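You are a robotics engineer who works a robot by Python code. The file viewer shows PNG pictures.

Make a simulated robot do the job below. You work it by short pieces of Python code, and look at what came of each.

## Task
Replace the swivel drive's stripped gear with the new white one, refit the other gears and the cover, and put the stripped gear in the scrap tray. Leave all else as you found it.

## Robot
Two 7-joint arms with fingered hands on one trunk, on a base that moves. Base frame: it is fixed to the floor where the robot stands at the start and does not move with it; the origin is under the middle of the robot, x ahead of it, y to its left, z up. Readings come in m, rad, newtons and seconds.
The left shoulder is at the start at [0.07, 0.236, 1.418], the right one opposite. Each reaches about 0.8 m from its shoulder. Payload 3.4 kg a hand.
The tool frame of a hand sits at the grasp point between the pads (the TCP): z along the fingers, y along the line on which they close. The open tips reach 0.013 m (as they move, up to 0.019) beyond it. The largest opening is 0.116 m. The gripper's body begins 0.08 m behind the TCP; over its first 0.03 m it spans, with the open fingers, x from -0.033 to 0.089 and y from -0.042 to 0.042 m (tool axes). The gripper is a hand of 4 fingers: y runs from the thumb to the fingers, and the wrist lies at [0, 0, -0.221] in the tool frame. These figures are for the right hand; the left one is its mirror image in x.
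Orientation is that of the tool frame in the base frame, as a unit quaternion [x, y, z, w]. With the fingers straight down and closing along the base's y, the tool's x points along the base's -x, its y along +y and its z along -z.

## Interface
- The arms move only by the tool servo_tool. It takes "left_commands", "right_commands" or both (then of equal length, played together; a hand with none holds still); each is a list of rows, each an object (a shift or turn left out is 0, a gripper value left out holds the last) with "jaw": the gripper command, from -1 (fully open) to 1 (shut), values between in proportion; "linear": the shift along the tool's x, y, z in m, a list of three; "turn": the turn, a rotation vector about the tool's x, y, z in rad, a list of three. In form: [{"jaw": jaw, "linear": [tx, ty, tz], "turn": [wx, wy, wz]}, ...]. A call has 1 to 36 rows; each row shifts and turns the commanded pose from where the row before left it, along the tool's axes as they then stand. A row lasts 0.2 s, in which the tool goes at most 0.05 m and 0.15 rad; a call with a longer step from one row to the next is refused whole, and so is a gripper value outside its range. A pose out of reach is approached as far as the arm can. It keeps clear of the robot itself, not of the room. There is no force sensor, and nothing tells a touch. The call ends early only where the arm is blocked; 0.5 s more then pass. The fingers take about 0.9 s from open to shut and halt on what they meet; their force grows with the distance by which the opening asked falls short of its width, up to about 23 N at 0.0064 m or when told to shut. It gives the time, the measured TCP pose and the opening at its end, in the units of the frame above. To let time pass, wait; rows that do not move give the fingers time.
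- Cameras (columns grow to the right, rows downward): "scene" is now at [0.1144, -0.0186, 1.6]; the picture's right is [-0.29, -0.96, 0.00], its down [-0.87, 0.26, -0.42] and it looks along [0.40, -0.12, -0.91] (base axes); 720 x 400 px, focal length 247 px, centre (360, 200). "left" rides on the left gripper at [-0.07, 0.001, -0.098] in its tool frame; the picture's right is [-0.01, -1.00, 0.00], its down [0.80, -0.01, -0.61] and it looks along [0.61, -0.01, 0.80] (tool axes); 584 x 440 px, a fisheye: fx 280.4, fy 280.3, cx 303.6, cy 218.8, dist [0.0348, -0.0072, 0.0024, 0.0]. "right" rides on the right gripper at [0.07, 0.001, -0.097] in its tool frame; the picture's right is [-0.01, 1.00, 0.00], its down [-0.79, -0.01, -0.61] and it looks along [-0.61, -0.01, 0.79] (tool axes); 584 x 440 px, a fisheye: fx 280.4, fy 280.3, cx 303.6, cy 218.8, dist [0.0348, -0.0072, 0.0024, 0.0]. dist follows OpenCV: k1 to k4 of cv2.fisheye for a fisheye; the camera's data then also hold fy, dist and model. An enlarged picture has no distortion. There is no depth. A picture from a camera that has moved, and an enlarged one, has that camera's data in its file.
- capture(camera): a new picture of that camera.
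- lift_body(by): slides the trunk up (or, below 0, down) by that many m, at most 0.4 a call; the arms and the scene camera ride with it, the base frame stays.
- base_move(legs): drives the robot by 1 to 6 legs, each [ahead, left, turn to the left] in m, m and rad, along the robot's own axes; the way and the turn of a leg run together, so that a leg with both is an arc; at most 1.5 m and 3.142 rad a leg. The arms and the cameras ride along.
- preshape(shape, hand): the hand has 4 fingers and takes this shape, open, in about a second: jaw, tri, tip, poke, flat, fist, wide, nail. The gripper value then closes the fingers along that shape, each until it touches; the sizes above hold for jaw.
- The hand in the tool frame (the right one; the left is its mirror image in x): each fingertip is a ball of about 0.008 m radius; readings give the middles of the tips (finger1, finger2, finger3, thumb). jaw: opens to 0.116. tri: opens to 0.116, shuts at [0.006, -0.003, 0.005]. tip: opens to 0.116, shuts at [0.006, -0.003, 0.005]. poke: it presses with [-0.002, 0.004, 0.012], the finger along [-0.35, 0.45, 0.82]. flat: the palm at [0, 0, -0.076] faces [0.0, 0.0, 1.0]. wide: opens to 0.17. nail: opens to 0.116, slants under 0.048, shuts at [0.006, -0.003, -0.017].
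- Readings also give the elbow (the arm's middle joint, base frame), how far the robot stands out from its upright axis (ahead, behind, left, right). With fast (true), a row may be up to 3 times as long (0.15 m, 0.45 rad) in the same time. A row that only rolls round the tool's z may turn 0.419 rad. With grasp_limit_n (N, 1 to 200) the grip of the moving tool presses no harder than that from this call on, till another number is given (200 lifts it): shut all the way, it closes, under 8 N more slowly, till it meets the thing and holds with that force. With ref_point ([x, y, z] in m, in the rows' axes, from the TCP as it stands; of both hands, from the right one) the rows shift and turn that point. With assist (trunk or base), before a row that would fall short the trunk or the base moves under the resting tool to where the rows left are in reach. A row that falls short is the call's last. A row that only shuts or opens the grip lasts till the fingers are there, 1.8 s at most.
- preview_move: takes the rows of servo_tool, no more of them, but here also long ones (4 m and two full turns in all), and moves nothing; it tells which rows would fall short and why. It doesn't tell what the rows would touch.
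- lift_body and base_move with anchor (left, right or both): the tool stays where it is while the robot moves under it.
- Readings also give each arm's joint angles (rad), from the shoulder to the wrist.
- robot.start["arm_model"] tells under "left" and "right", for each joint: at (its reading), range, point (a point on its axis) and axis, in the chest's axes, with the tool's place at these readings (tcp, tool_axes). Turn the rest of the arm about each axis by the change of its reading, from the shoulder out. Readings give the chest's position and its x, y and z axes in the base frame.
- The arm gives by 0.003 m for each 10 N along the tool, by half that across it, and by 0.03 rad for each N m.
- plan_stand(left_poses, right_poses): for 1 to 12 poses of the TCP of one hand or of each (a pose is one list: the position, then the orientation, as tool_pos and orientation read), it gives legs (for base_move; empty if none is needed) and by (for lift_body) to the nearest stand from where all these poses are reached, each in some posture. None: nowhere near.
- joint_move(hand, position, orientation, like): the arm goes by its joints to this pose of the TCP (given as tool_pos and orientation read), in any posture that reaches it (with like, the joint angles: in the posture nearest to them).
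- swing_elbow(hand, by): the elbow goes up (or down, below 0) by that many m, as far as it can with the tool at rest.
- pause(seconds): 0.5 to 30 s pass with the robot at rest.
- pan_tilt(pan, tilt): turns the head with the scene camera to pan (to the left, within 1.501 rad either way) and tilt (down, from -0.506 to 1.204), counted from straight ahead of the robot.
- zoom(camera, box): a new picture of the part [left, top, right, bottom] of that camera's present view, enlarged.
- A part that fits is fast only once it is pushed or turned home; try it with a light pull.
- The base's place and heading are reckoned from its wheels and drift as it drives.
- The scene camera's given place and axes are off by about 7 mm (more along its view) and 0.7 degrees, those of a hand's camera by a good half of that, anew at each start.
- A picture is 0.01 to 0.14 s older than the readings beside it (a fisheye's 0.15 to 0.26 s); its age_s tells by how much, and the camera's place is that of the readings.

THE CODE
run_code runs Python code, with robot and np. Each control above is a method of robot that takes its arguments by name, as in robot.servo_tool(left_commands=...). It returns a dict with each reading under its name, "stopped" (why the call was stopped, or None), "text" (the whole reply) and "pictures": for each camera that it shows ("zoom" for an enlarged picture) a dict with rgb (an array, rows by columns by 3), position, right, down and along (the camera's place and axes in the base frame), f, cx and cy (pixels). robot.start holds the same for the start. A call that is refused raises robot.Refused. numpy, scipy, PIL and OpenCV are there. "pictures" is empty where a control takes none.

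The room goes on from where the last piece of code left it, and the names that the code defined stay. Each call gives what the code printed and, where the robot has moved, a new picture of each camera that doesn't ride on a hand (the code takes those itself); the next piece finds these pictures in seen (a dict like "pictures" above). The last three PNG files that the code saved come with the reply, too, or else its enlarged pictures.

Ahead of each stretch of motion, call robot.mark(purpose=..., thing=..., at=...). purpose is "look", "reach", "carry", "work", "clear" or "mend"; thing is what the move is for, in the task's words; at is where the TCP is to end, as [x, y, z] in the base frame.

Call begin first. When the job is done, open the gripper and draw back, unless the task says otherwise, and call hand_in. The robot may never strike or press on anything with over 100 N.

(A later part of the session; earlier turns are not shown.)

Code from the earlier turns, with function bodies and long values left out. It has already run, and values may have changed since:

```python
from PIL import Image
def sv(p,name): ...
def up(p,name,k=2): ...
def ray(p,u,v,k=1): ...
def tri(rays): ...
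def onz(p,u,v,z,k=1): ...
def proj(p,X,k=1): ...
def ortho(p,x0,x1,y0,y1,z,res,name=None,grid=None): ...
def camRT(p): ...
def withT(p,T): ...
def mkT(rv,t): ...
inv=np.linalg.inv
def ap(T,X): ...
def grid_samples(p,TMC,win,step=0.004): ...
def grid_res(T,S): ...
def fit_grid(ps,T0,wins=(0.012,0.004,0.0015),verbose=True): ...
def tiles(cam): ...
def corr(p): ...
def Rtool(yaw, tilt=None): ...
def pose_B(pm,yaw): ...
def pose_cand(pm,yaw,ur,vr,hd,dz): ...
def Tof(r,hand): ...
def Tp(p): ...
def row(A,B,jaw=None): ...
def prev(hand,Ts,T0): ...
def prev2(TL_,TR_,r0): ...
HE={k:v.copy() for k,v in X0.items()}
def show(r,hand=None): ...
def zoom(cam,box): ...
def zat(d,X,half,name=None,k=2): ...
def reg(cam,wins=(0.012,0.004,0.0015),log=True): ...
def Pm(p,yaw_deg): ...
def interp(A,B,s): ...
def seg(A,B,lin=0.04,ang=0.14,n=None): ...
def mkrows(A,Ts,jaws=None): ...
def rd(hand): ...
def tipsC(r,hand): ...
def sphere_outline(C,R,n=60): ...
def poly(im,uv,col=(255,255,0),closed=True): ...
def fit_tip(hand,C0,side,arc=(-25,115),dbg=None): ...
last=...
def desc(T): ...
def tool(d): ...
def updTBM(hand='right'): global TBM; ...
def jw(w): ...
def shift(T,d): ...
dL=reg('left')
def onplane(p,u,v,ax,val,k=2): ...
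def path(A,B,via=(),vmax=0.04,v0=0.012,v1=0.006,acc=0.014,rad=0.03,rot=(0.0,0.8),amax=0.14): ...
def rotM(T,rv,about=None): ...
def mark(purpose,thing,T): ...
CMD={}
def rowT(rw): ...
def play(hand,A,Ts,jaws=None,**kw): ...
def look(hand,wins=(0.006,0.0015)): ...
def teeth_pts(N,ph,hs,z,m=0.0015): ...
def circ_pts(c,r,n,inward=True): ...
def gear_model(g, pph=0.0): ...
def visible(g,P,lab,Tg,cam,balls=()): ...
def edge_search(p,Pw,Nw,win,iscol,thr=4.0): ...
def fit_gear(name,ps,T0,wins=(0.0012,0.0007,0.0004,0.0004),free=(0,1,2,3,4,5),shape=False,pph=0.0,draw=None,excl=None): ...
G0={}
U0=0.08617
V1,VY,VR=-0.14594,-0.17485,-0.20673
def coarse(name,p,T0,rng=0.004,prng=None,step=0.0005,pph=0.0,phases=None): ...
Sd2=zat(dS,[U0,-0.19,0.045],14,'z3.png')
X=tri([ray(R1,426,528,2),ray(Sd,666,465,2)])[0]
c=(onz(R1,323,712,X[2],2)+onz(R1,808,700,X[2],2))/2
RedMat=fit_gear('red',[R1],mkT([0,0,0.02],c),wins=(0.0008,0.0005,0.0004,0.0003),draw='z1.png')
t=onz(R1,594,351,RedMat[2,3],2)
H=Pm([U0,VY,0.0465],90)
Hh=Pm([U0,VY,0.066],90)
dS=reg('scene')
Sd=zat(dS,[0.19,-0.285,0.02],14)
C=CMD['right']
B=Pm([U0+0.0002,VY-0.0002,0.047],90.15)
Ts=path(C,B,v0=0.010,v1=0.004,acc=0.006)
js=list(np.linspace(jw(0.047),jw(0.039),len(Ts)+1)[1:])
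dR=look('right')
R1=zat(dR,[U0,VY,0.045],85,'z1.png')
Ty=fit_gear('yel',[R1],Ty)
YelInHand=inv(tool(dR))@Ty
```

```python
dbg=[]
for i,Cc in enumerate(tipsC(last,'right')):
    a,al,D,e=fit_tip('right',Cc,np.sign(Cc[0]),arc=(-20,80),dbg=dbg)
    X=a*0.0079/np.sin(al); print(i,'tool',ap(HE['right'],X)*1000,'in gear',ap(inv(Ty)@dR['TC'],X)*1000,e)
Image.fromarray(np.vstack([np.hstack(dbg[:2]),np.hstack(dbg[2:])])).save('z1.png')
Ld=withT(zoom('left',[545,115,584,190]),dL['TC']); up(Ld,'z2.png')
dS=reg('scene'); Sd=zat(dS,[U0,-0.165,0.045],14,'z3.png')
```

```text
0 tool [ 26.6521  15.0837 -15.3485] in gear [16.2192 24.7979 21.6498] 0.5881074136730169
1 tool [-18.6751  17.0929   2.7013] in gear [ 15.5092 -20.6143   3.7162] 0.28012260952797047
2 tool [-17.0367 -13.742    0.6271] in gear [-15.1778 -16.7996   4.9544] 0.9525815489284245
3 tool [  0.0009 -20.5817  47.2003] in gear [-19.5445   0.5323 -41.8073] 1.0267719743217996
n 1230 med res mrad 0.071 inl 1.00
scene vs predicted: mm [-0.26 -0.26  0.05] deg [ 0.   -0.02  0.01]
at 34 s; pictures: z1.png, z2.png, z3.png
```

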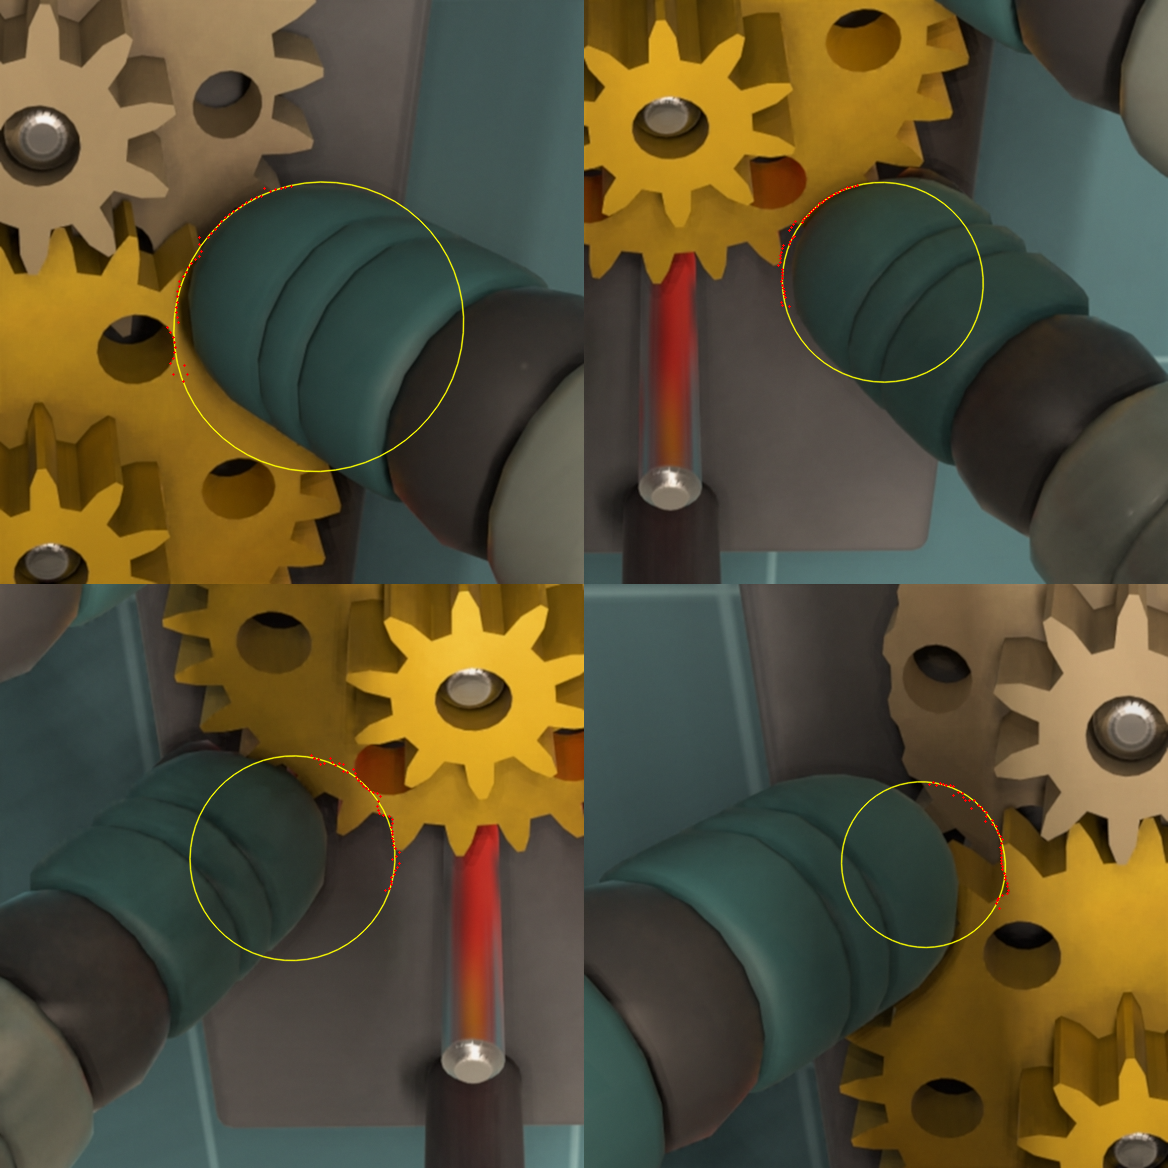

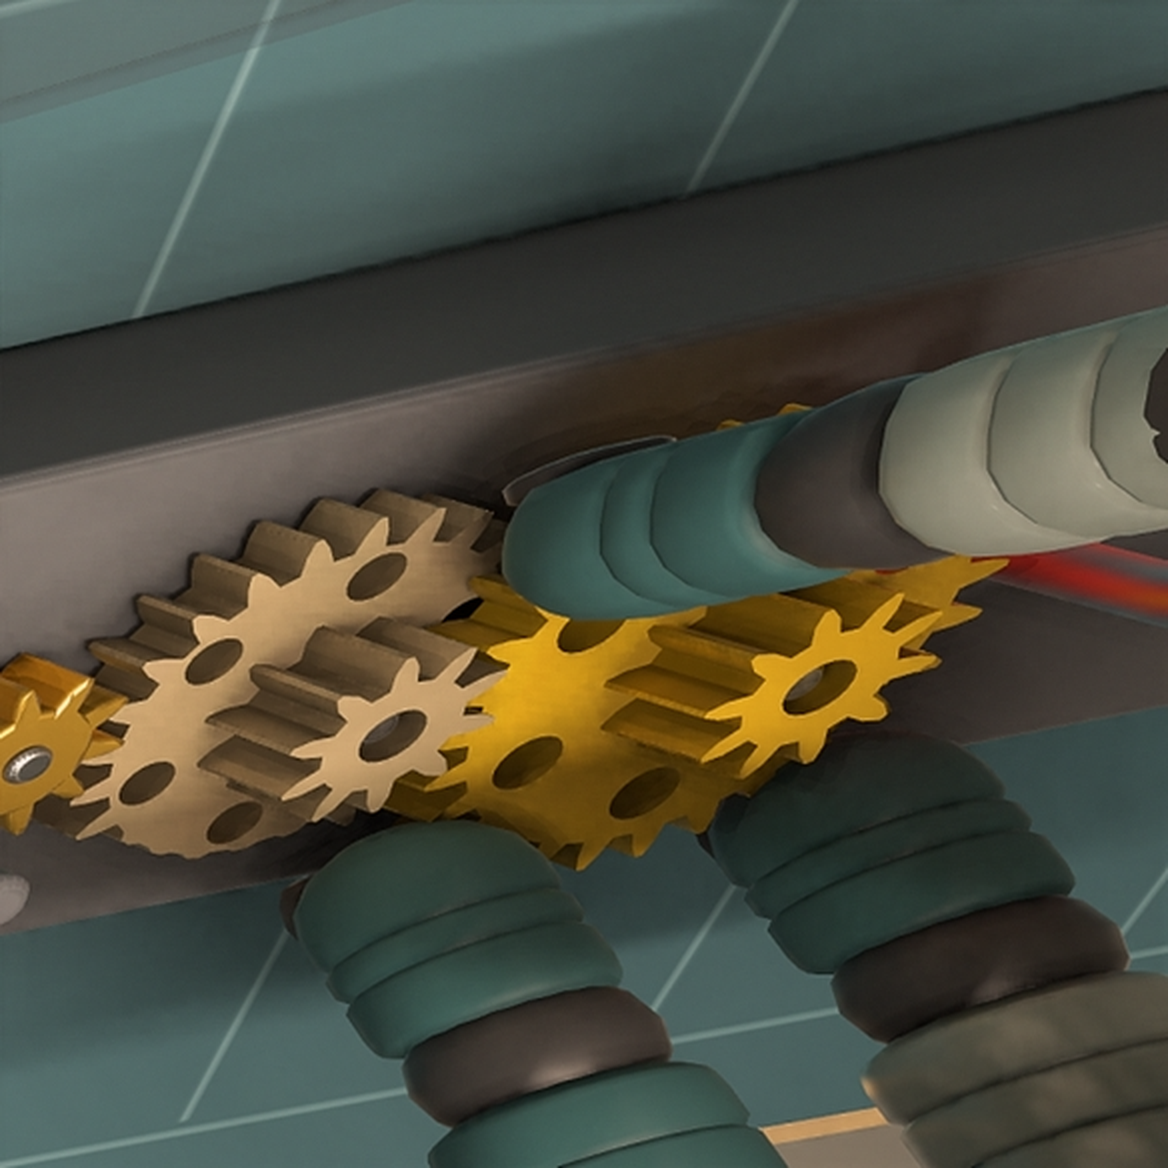

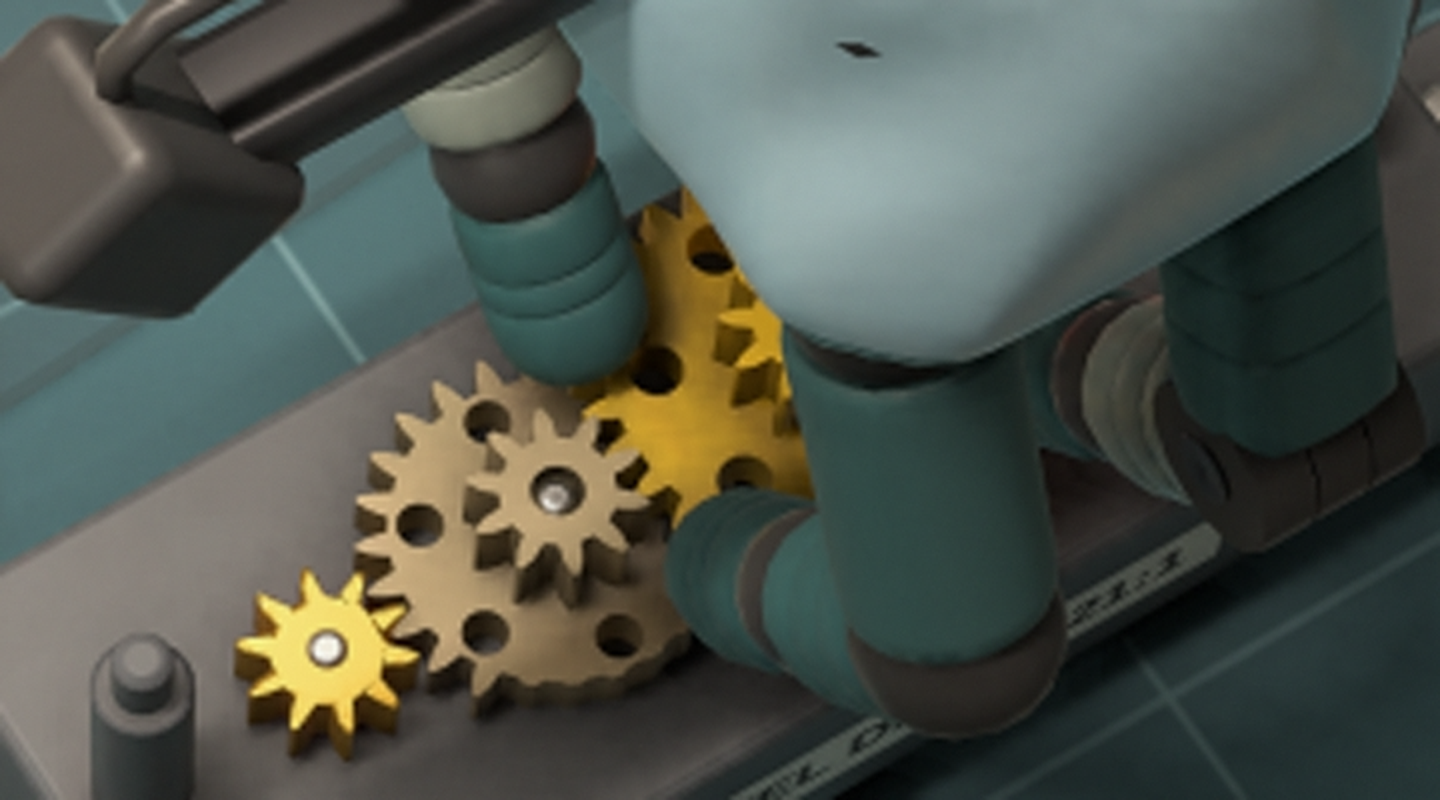

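```python
def tips_fit(hand,d,guess,ref=None,name=None,arc=(-20,80)):
    dbg=[];out=[]
    for i,g in enumerate(guess):
        Cc=ap(inv(HE[hand]),g)
        a,al,D,e=fit_tip(hand,Cc,np.sign(Cc[0]),arc=arc,dbg=dbg)
        X=a*0.0079/np.sin(al); Xt=ap(HE[hand],X); o=HE[hand][:3,3]; X2=o+(Xt-o)*(g[0]-o[0])/(Xt[0]-o[0]); out.append(X2)
        print(i,'tool',np.round(Xt*1000,1),'on plane',np.round(X2*1000,1),'' if ref is None else 'in ref %s'%np.round(ap(inv(ref)@tool(d),X2)*1000,1),'%.2f'%e)
    if name: Image.fromarray(np.vstack([np.hstack(dbg[:2]),np.hstack(dbg[2:])])).save(name)
    return np.array(out)
tips_fit('right',dR,[[0.019,0.0185,0.003],[-0.019,0.018,0.003],[-0.019,-0.019,0.003],[0.019,-0.020,0.003]],Ty,'z1.png')
r=robot.capture(camera='right'); print(r['text'], r['pictures']['right']['age_s'])
```

```text
0 tool [ 26.7  15.1 -15.5] on plane [19.  17.8 -0.7] in ref [18.8 16.9  7.1] 0.59
1 tool [-27.6  19.   14.3] on plane [-19.   17.3   4.5] in ref [ 15.7 -21.    1.9] 0.57
2 tool [-28.4 -20.7  15. ] on plane [-19.  -18.6   4.3] in ref [-20.1 -18.4   1.1] 0.27
3 tool [ 17.3 -20.4   7.4] on plane [ 19.  -19.7   3.9] in ref [-18.5  19.6   1.5] 0.17
taken 0.223
at 34 s; pictures: z1.png
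```

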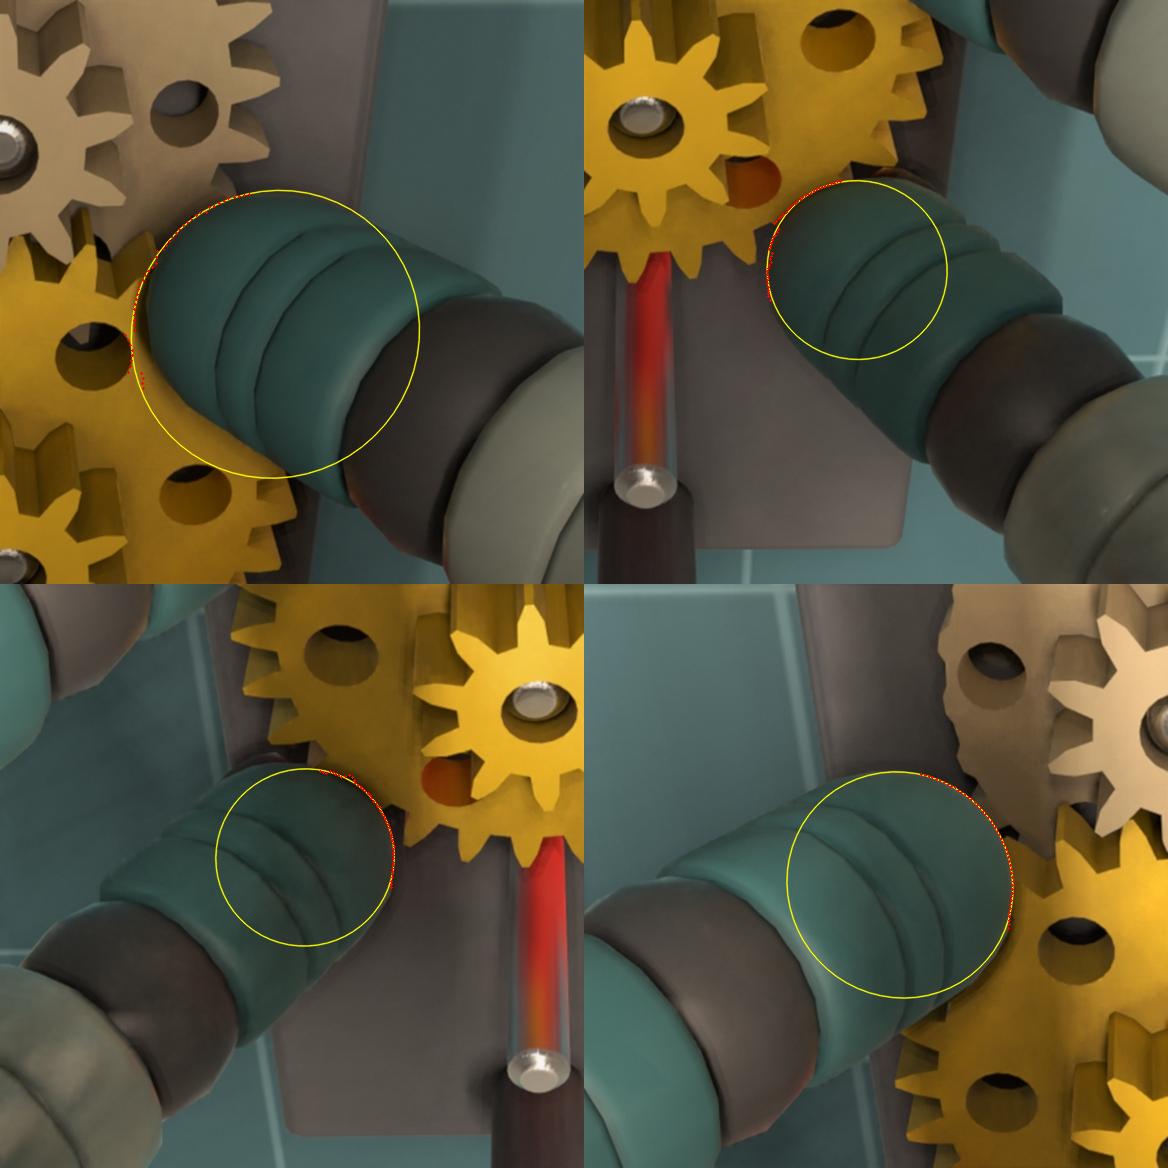

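```python
C=CMD['right']; B=Pm([U0+0.0002,VY-0.0015,0.0452],90.15)
mark('mend','yellow gear',B)
r=play('right',C,[C,C,B,B,B],[jw(0.042),None,None,None,None])
dR=look('right')
R1=zat(dR,[U0,VY,0.045],85,'z1.png')
Ty=fit_gear('yel',[R1],Ty,wins=(0.0015,0.0008,0.0004))
tp=tips_fit('right',dR,np.array(last['right_fingertips']),None,'z2.png',arc=(-20,70))
print(ap(tool(dR),tp)*1000)
```

```text
t 35.4 stopped None base [0.1254, 0.1118, 0.04] chest [0.1284, 0.1116, 1.279]
right TCP mat mm [  85.71 -176.02   44.45] yaw 89.94 z [ 0.0028 -0.0004 -1.    ] w 0.0426 elbow mat [-0.176 -0.339  0.267] q [0.33, 0.674, -0.826, 1.95, 0.691, -1.644, 0.621]
 tips [[0.0189, 0.0293, 0.0046], [-0.0192, 0.0291, 0.0046], [-0.0185, -0.0296, 0.0045], [0.0192, -0.0285, 0.0053]]
  cam-derived tool vs reading mm [ 1.46  1.48 -0.5 ] [ 0.08 -0.11  0.21]
n 576 med res mrad 0.122 inl 1.00
right vs predicted: mm [-1.7  -1.12  0.35] deg [ 0.    0.01 -0.11]
TRUE p [  85.5  -175.68   45.3 ] yaw 89.82 z [ 0.0005 -0.0023]
true-cmd mm [-0.87  0.67  0.1 ] rot mrad [-2.3 -0.5 -5.8]
yel n 565 med 0.016 centre [  86.07 -174.7    43.81] phase 1.42 tilt [0.0002 0.0005]
0 tool [17.6 30.   7.9] on plane [18.9 29.2  5.2]  0.21
1 tool [-17.9  28.9   3.6] on plane [-19.2  29.3   5.2]  0.26
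2 tool [-17.6 -29.5   3.3] on plane [-18.5 -29.9   4.4]  0.22
3 tool [ 17.9 -30.2   7.6] on plane [ 19.2 -29.4   5.1]  0.21
[[ 114.795  -156.8903   40.1199]
 [ 114.7749 -194.9904   40.1917]
 [  55.5893 -194.0987   40.9122]
 [  56.1141 -156.4018   40.1675]]
at 35 s; pictures: scene, z1.png, z2.png
```

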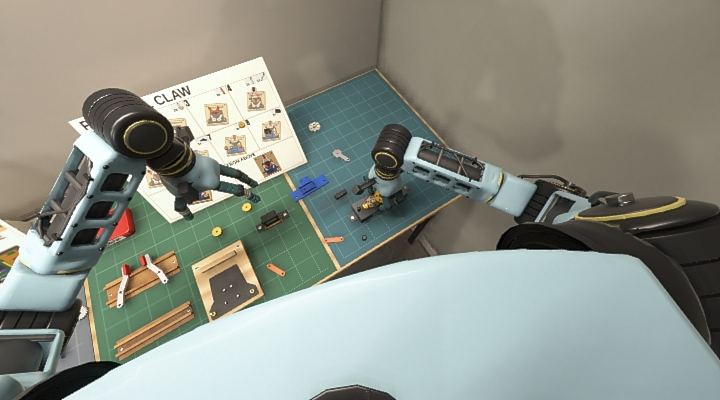

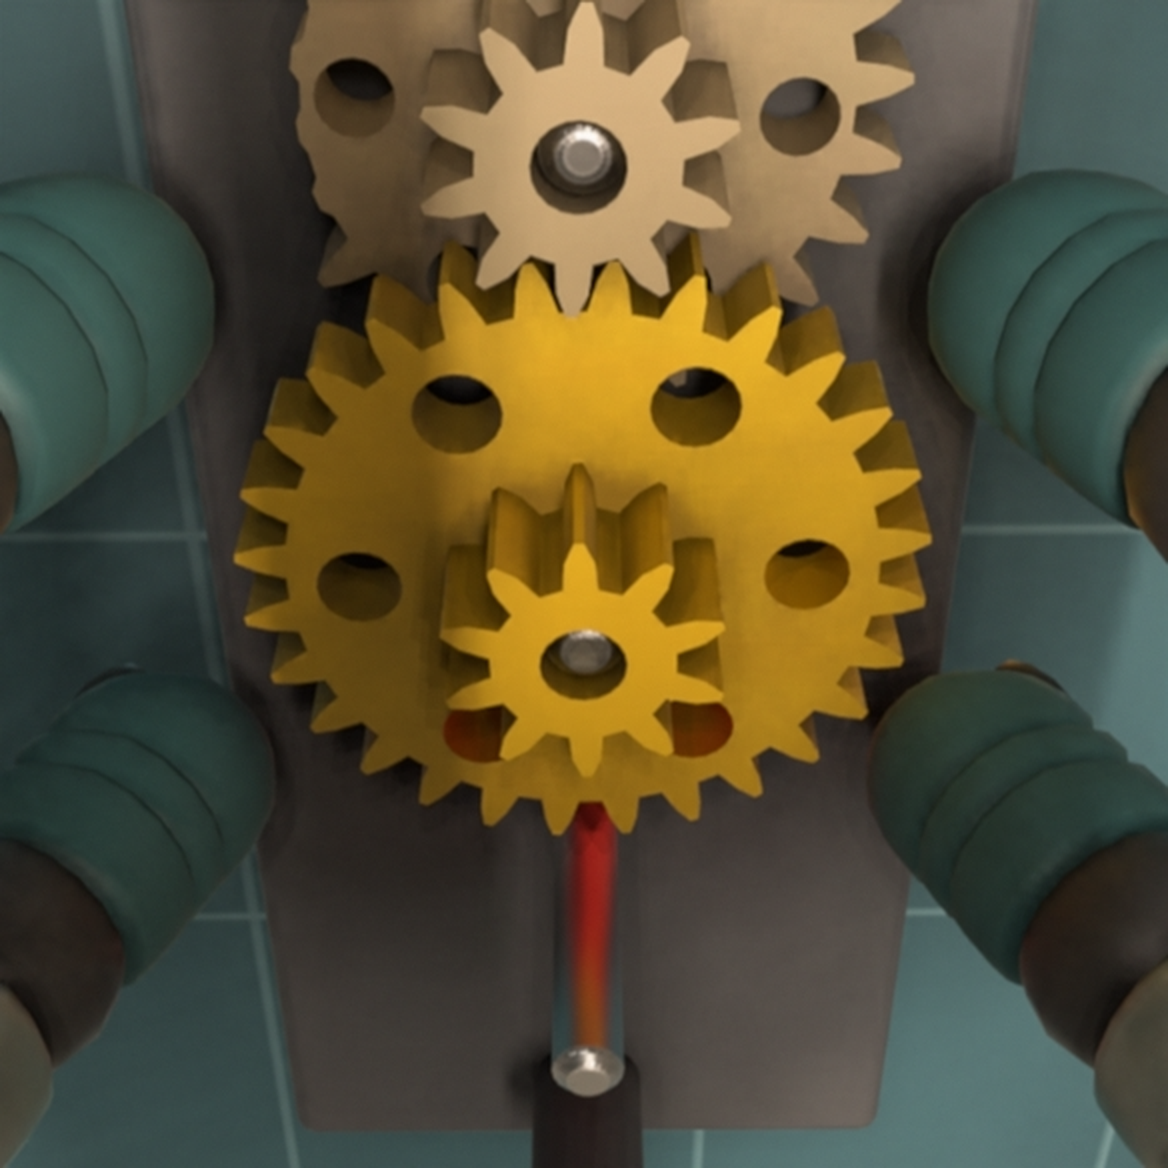

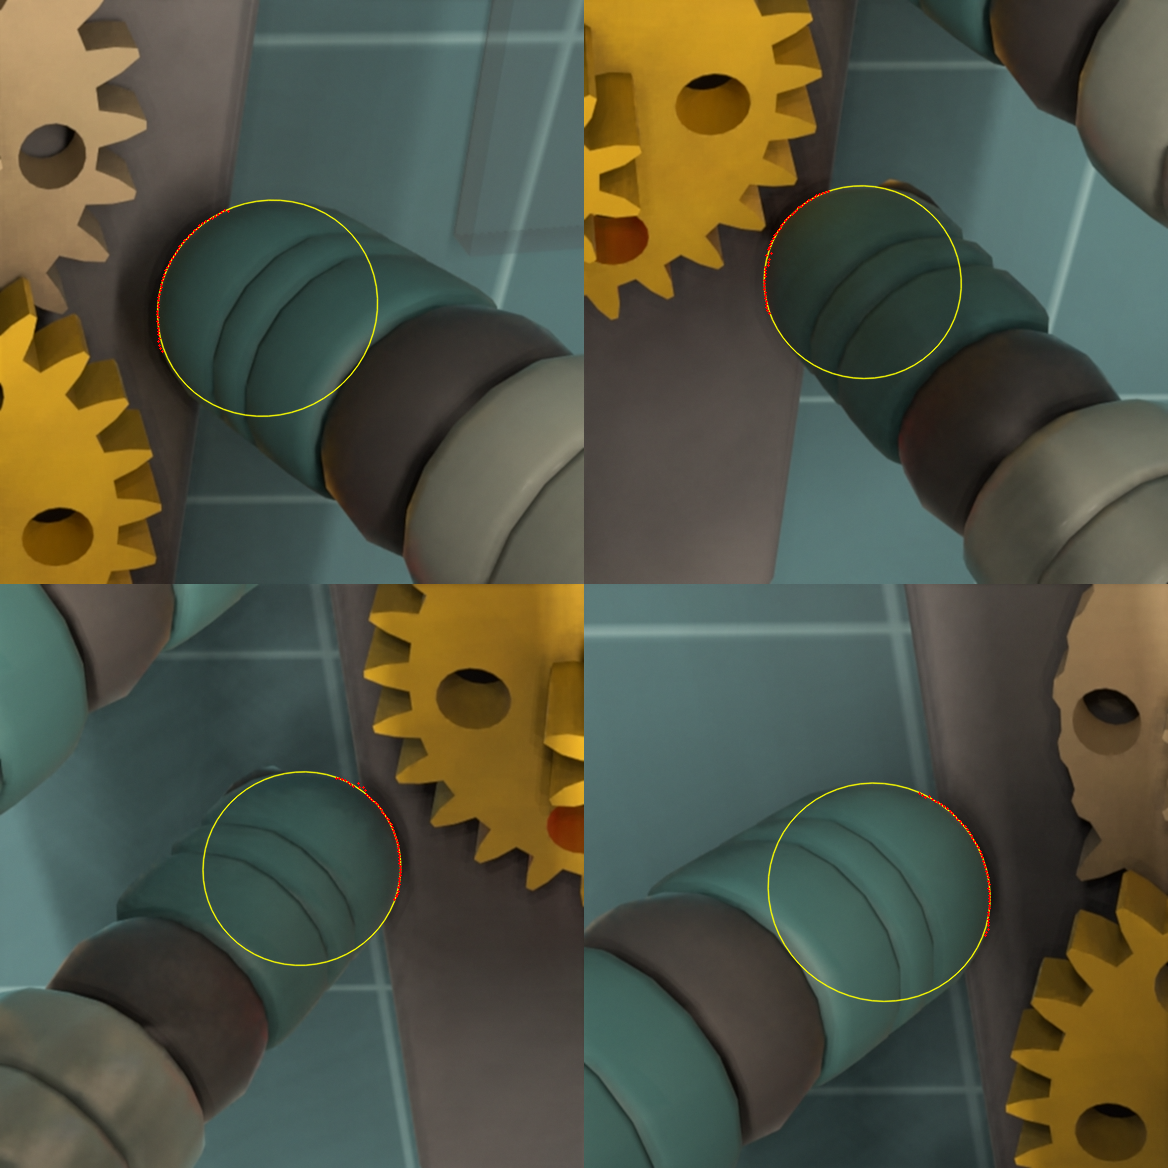

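```python
C=CMD['right']; B=shift(C,[0.0007,-0.0005,0.0002])
r=play('right',C,[B,B,B,B],[None,1.0,None,None],grasp_limit_n=5)
dR=look('right')
R1=zat(dR,[U0,VY,0.045],85,'z1.png')
Ty=fit_gear('yel',[R1],Ty,wins=(0.0015,0.0008,0.0004)); YelInHand=inv(tool(dR))@Ty; print(desc(YelInHand))
```

```text
t 36.9 stopped None base [0.1253, 0.1118, 0.04] chest [0.1285, 0.1116, 1.279]
right TCP mat mm [  85.93 -175.99   46.35] yaw 89.94 z [ 0.0028 -0.0004 -1.    ] w 0.028 elbow mat [-0.176 -0.336  0.264] q [0.332, 0.674, -0.824, 1.948, 0.691, -1.644, 0.62]
 tips [[0.019, 0.0208, 0.0034], [-0.0196, 0.021, 0.0038], [-0.0194, -0.0214, 0.0048], [0.0189, -0.0211, 0.0039]]
  cam-derived tool vs reading mm [-0.61  0.78  1.89] [ 0.04 -0.12  0.16]
n 574 med res mrad 0.149 inl 1.00
right vs predicted: mm [-0.15  0.56  0.74] deg [ 0.02 -0.05 -0.07]
TRUE p [  86.47 -176.     45.18] yaw 89.81 z [ 0.0007 -0.0022]
true-cmd mm [-0.6   0.85 -0.22] rot mrad [-2.2 -0.7 -6. ]
yel n 526 med 0.019 centre [  86.35 -175.05   44.22] phase -0.59 tilt [0.0021 0.0009]
p [ 0.96 -0.13  0.96] yaw 90.40 z [-0.0013  0.0028]
at 37 s; pictures: scene, z1.png
```

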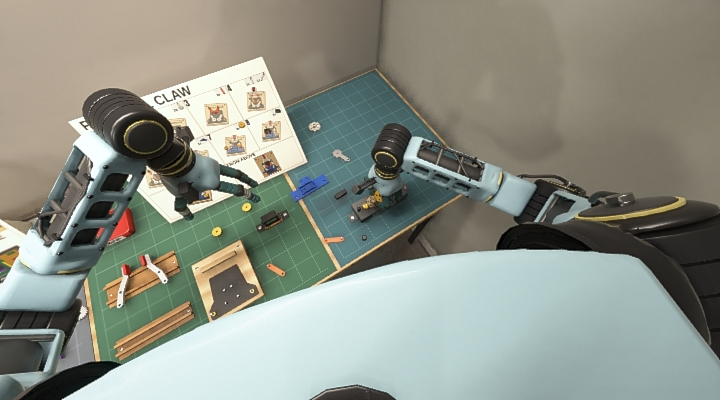

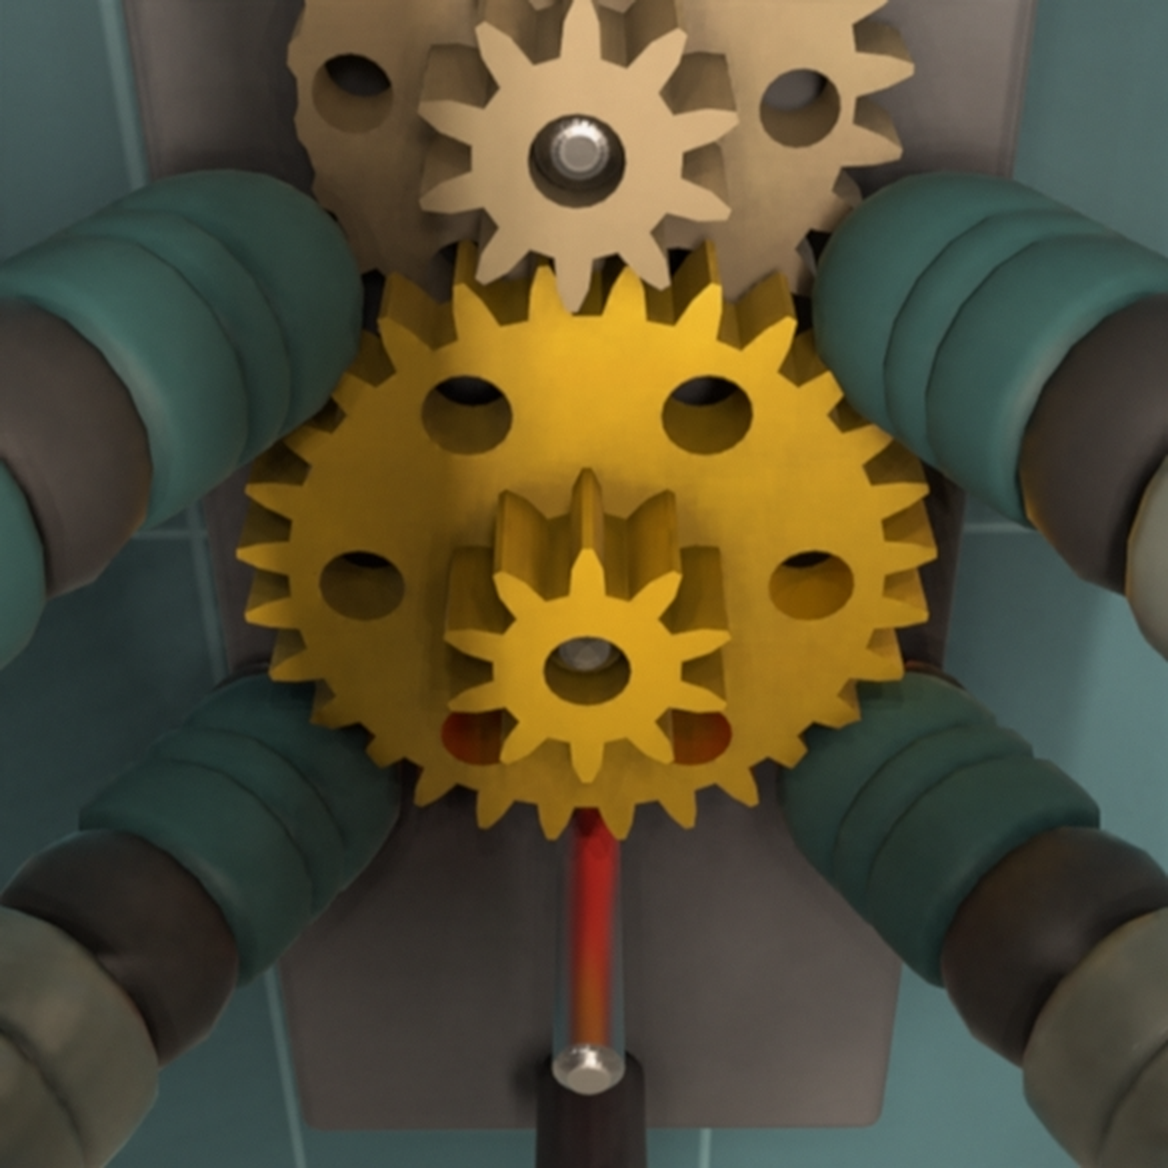

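```python
C=CMD['right']
Ts=[shift(C,[0,0,z]) for z in (0.003,0.007,0.012,0.019,0.028,0.038)]
mark('work','yellow gear',Ts[-1])
r=play('right',C,Ts)
dR=look('right'); sv(dR['p'],'z2.png')
Ty=tool(dR)@YelInHand
R1=zat(dR,Ty[:3,3]+[0,0.012,0],110,'z1.png')
Ty=fit_gear('yel',[R1],Ty,wins=(0.0015,0.0007,0.0004)); YelInHand=inv(tool(dR))@Ty; print(desc(YelInHand))
print(proj(withT(dR['p'],dR['TC']),RedMat[:3,3]))
Ld=withT(zoom('left',[545,115,584,190]),dL['TC']); up(Ld,'z3.png')
```

```text
t 38.7 stopped None base [0.1254, 0.1118, 0.04] chest [0.1285, 0.1116, 1.279]
right TCP mat mm [  86.03 -176.01   83.25] yaw 89.94 z [ 0.0028 -0.0004 -1.    ] w 0.0279 elbow mat [-0.169 -0.342  0.273] q [0.365, 0.688, -0.782, 2.039, 0.747, -1.747, 0.649]
 tips [[0.019, 0.0208, 0.0034], [-0.0196, 0.021, 0.0038], [-0.0194, -0.0214, 0.0048], [0.0189, -0.0211, 0.0039]]
  cam-derived tool vs reading mm [ 0.75  0.43 -1.82] [ 0.12 -0.04  0.13]
n 638 med res mrad 0.117 inl 1.00
right vs predicted: mm [-0.69 -0.98 -2.94] deg [-0.08  0.11  0.04]
TRUE p [  85.99 -176.39   82.23] yaw 89.85 z [ 0.0025 -0.0026]
true-cmd mm [-1.08  0.46 -1.17] rot mrad [-2.6 -2.6 -5.3]
yel n 515 med 0.028 centre [  85.83 -175.55   81.34] phase -0.35 tilt [-0.005  -0.0018]
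p [ 0.84 -0.16  0.88] yaw 90.19 z [-0.0044 -0.0024]
[423.0827 269.9111]
at 39 s; pictures: scene, z2.png, z1.png, z3.png
```

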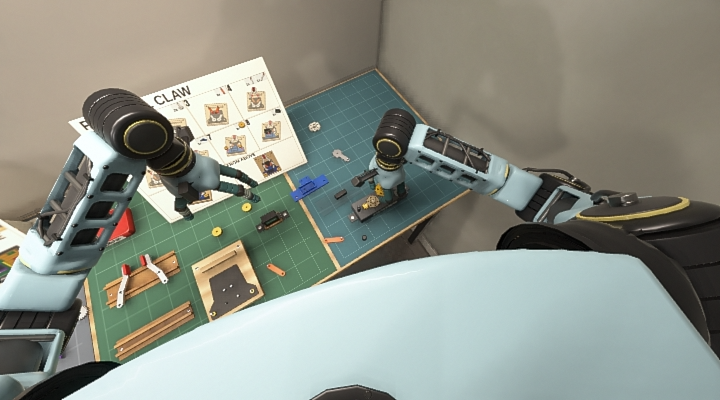

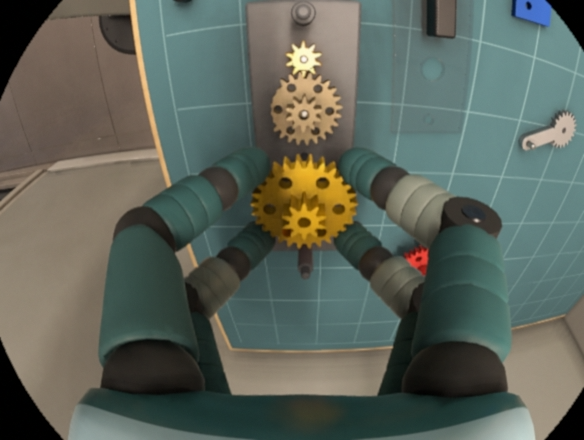

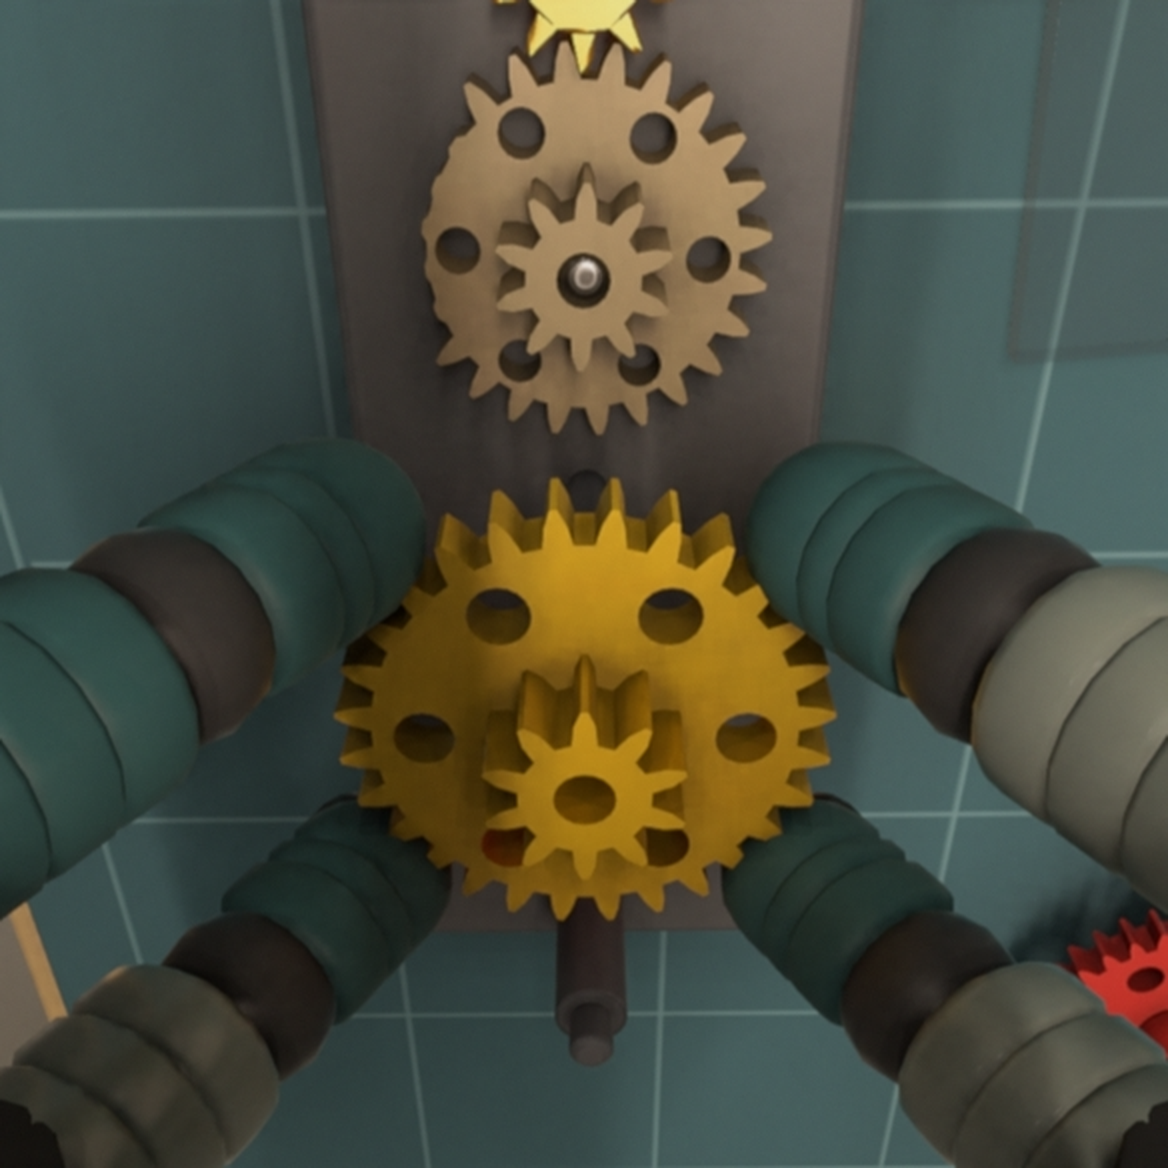

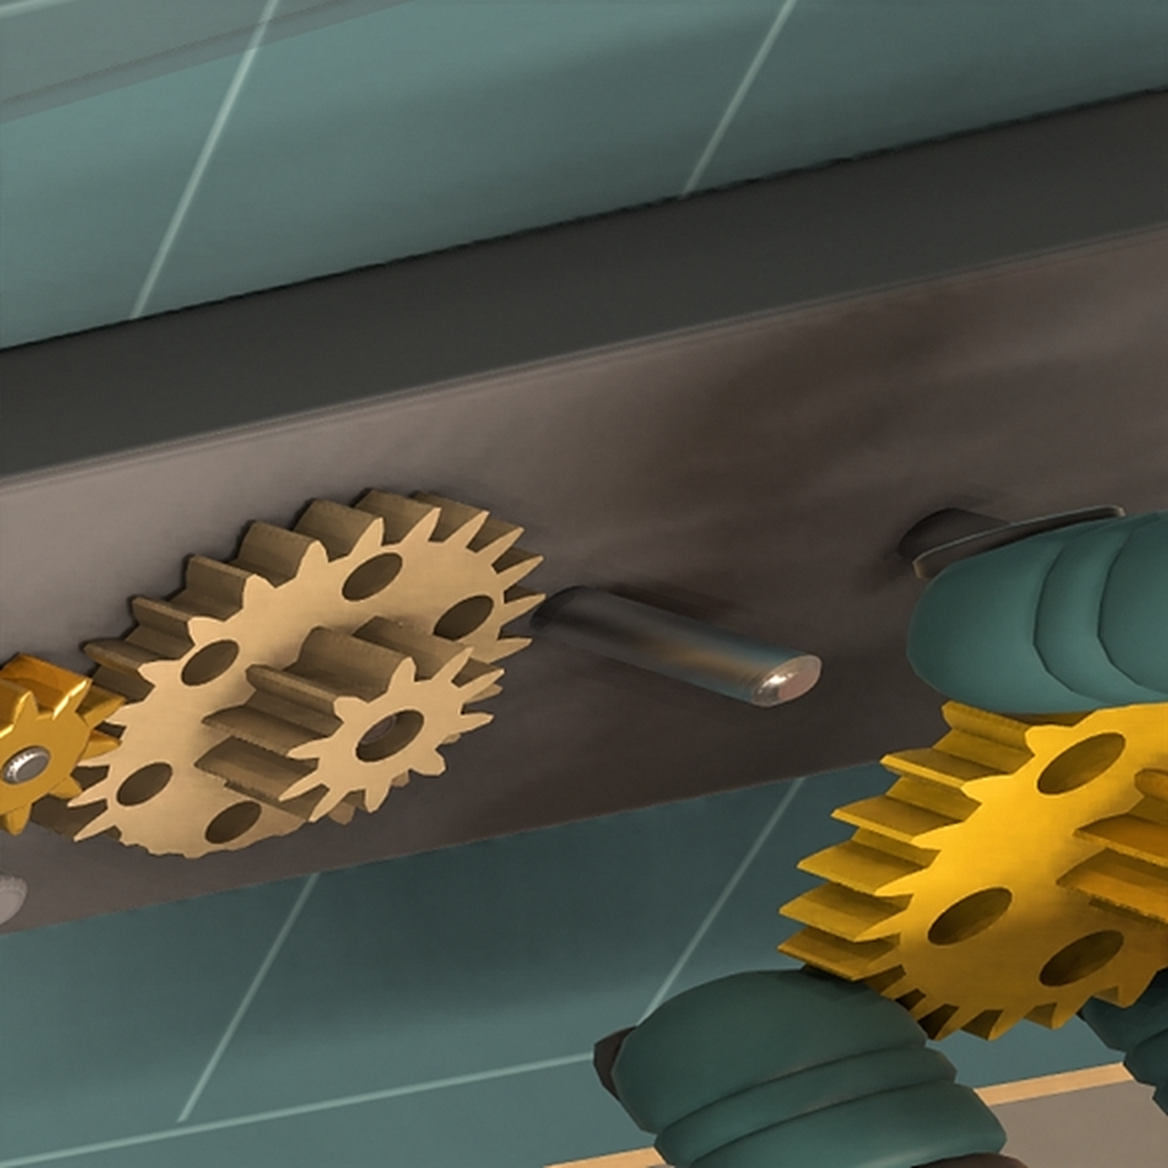

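```python
C=CMD['right']
B=Pm([0.191,-0.211,0.0155],90.15)
Ts=path(C,B,via=[[0.186,-0.208,0.086]],vmax=0.035,v0=0.010,v1=0.003,acc=0.008,rad=0.035)
print(np.array([t[:3,3] for t in Ts])*1000)
mark('carry','yellow gear',B)
r=play('right',C,Ts+[B])
dR=look('right')
Ty=tool(dR)@YelInHand
R1=zat(dR,Ty[:3,3]+[0,-0.01,0],110,'z1.png')
Ty=fit_gear('yel',[R1],Ty,wins=(0.0015,0.0007,0.0004)); print(desc(inv(tool(dR))@Ty))
```

```text
[[  95.5167 -179.5096   83.622 ]
 [ 110.7208 -184.2969   84.0216]
 [ 132.6823 -191.2119   84.5987]
 [ 161.3814 -200.2624   84.6584]
 [ 184.6174 -207.9287   67.9295]
 [ 188.9338 -209.7603   44.633 ]
 [ 190.1234 -210.4741   27.8595]
 [ 190.8122 -210.8873   18.1485]
 [ 191.     -211.       15.5   ]]
t 40.8 stopped None base [0.1253, 0.1118, 0.04] chest [0.1295, 0.1114, 1.2786]
right TCP mat mm [ 190.24 -210.09   16.95] yaw 90.03 z [ 0.0012 -0.0016 -1.    ] w 0.0279 elbow mat [-0.102 -0.299  0.269] q [0.574, 0.456, -0.831, 1.401, 0.705, -1.534, 0.368]
 tips [[0.019, 0.0208, 0.0034], [-0.0196, 0.021, 0.0038], [-0.0194, -0.0214, 0.0048], [0.0189, -0.0211, 0.0039]]
  cam-derived tool vs reading mm [-0.82  2.12 -0.82] [-0.02 -0.07  0.18]
n 403 med res mrad 0.090 inl 0.95
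right vs predicted: mm [-1.53  0.45  0.86] deg [ 0.08 -0.15 -0.12]
TRUE p [ 190.52 -210.31   18.54] yaw 89.86 z [-0.0018 -0.0013]
true-cmd mm [-0.48  0.69  3.04] rot mrad [-1.3  1.8 -5. ]
yel n 538 med 0.031 centre [ 190.37 -209.53   17.62] phase -0.22 tilt [-0.0002 -0.0026]
p [ 0.79 -0.15  0.92] yaw 90.09 z [-0.004 -0.002]
at 41 s; pictures: scene, z1.png
```

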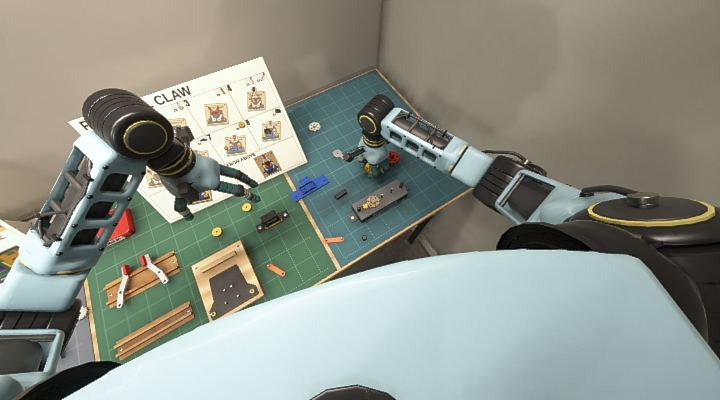

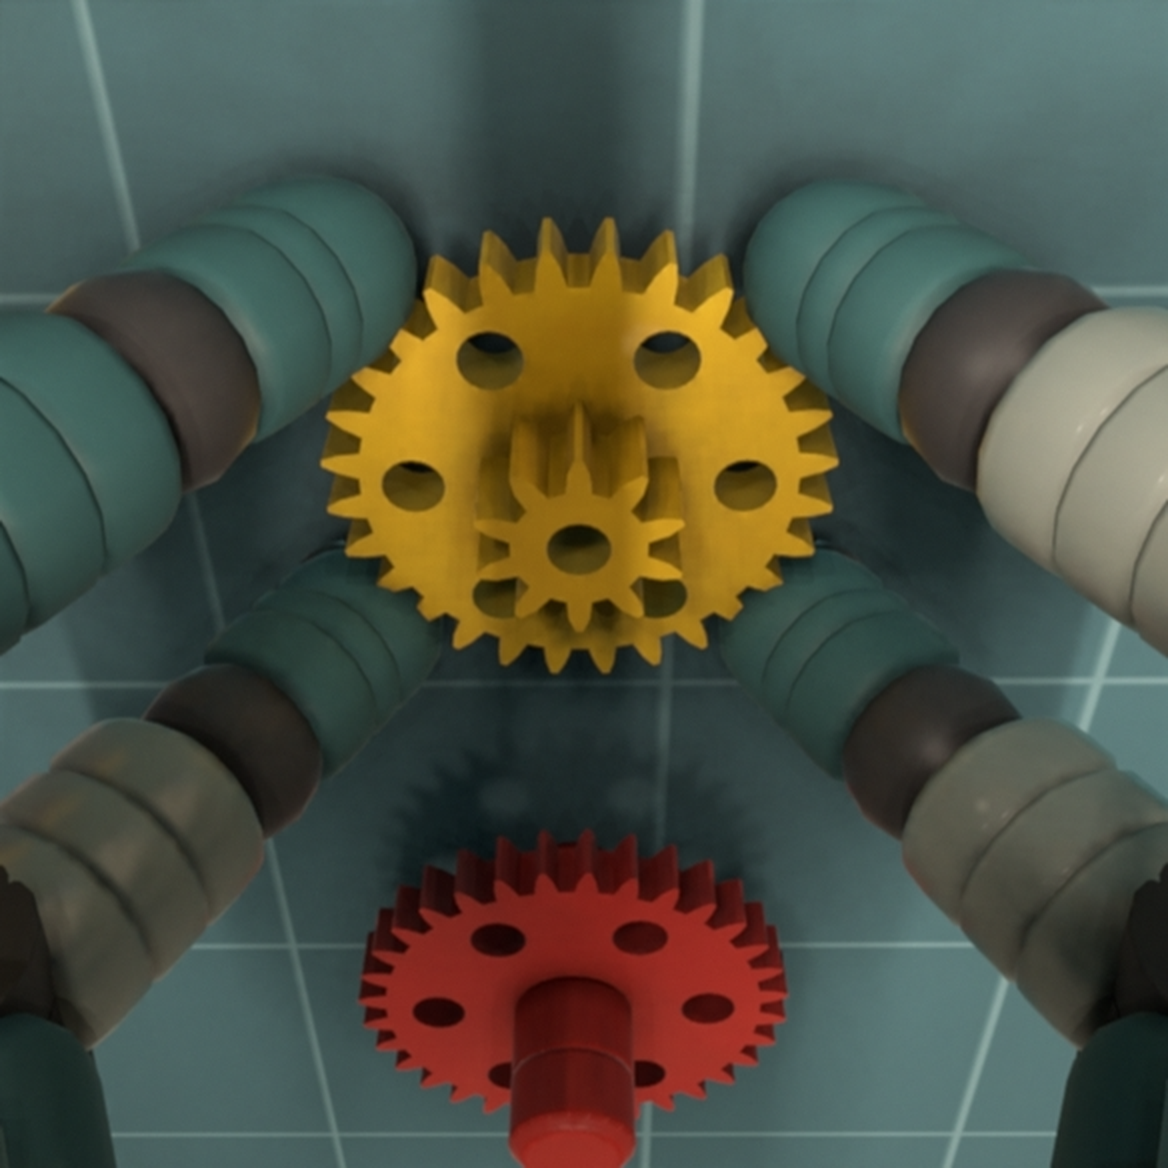

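```python
def play2(LA,LT,LJ,RA,RT,RJ,preview=False,**kw):
    global last
    n=max(len(LT),len(RT))
    LT=list(LT)+[LT[-1]]*(n-len(LT)); RT=list(RT)+[RT[-1]]*(n-len(RT))
    LJ=list(LJ)+[None]*(n-len(LJ)); RJ=list(RJ)+[None]*(n-len(RJ))
    a=dict(left_commands=mkrows(LA,LT,LJ),right_commands=mkrows(RA,RT,RJ))
    if preview: return robot.preview_move(**a)['text']
    r=robot.servo_tool(**a,**kw); last=r; show(r)
    for h_,A,Ts in(('left',LA,LT),('right',RA,RT)): CMD[h_]=CMD[h_]@inv(A)@Ts[-1]
    if r['stopped']: print(r['text'])
    return r
C=CMD['right']; B=shift(C,[0,0,-0.0028])
r=play('right',C,[B,B,B,B],[None,None,jw(0.036),jw(0.048)])
dR=look('right')
R1=zat(dR,[0.19,-0.21,0.014],85,'z1.png')
YelMat=fit_gear('yel',[R1],mkT([0,0,0],[0.1904,-0.2095,0.014]),wins=(0.0015,0.0007,0.0004))
CMD['left']=tool(dL); print(desc(CMD['left']))
LH=Pm([U0,V1-0.019,0.085],90)
LT=path(CMD['left'],LH,via=[[U0+0.012,V1-0.005,0.135]],vmax=0.045,v0=0.014,v1=0.008,rad=0.05,rot=(0.0,0.9))
RP=Pm([0.235,-0.335,0.115],90)
RT=path(CMD['right'],RP,via=[[0.191,-0.211,0.09]],vmax=0.045,v0=0.008,v1=0.012,rad=0.03)
print(len(LT),len(RT)); print(np.array([t[:3,3] for t in RT])*1000)
LT2=[CMD['left']]+LT+[LH]
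LJ=[None]+list(np.linspace(-1,jw(0.034),len(LT)))
print(play2(CMD['left'],LT2,LJ,CMD['right'],RT,[],preview=True)[:400])
```

```text
t 42.6 stopped None base [0.1253, 0.1118, 0.04] chest [0.1295, 0.1114, 1.2786]
right TCP mat mm [ 190.23 -210.81   13.15] yaw 89.94 z [ 0.0028 -0.0004 -1.    ] w 0.0471 elbow mat [-0.099 -0.301  0.271] q [0.571, 0.452, -0.833, 1.398, 0.7, -1.527, 0.368]
 tips [[0.0189, 0.031, 0.0042], [-0.0194, 0.0314, 0.004], [-0.0192, -0.0326, 0.0052], [0.0186, -0.0317, 0.0052]]
  cam-derived tool vs reading mm [ 1.    0.84 -1.44] [ 0.07 -0.15  0.14]
n 398 med res mrad 0.100 inl 0.95
right vs predicted: mm [-1.07 -0.34 -0.89] deg [ 0.05 -0.   -0.05]
TRUE p [ 189.99 -210.07   13.64] yaw 89.84 z [ 0.0011 -0.002 ]
true-cmd mm [-1.01  0.93  0.94] rot mrad [-2.  -1.2 -5.5]
yel n 566 med 0.017 centre [ 189.94 -209.27   13.84] phase -0.33 tilt [0.     0.0004]
p [190.07 168.23 198.81] yaw 165.52 z [-0.0051 -0.0005]
13 8
[[ 191.     -211.       19.615 ]
 [ 191.     -211.       38.6311]
 [ 191.3118 -211.8788   69.6862]
 [ 200.0772 -236.5811   95.0697]
 [ 212.8501 -272.5775  102.4148]
 [ 224.209  -304.589   108.8688]
 [ 231.5923 -325.3965  113.0638]
 [ 235.     -335.      115.    ]]
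every row is in reach
left fingertips at the last pose, as now bent (base frame): [[0.578, -0.034, 0.886], [0.568, 0.002, 0.886], [0.441, -0.036, 0.885], [0.452, -0.072, 0.885]]
right fingertips at the last pose, as now bent (base frame): [[0.718, -0.127, 0.915], [0.729, -0.164, 0.916], [0.668, -0.182, 0.915], [0.657, -0.145, 0.915]]
at 43 s; pictures: scene, z1.png
```

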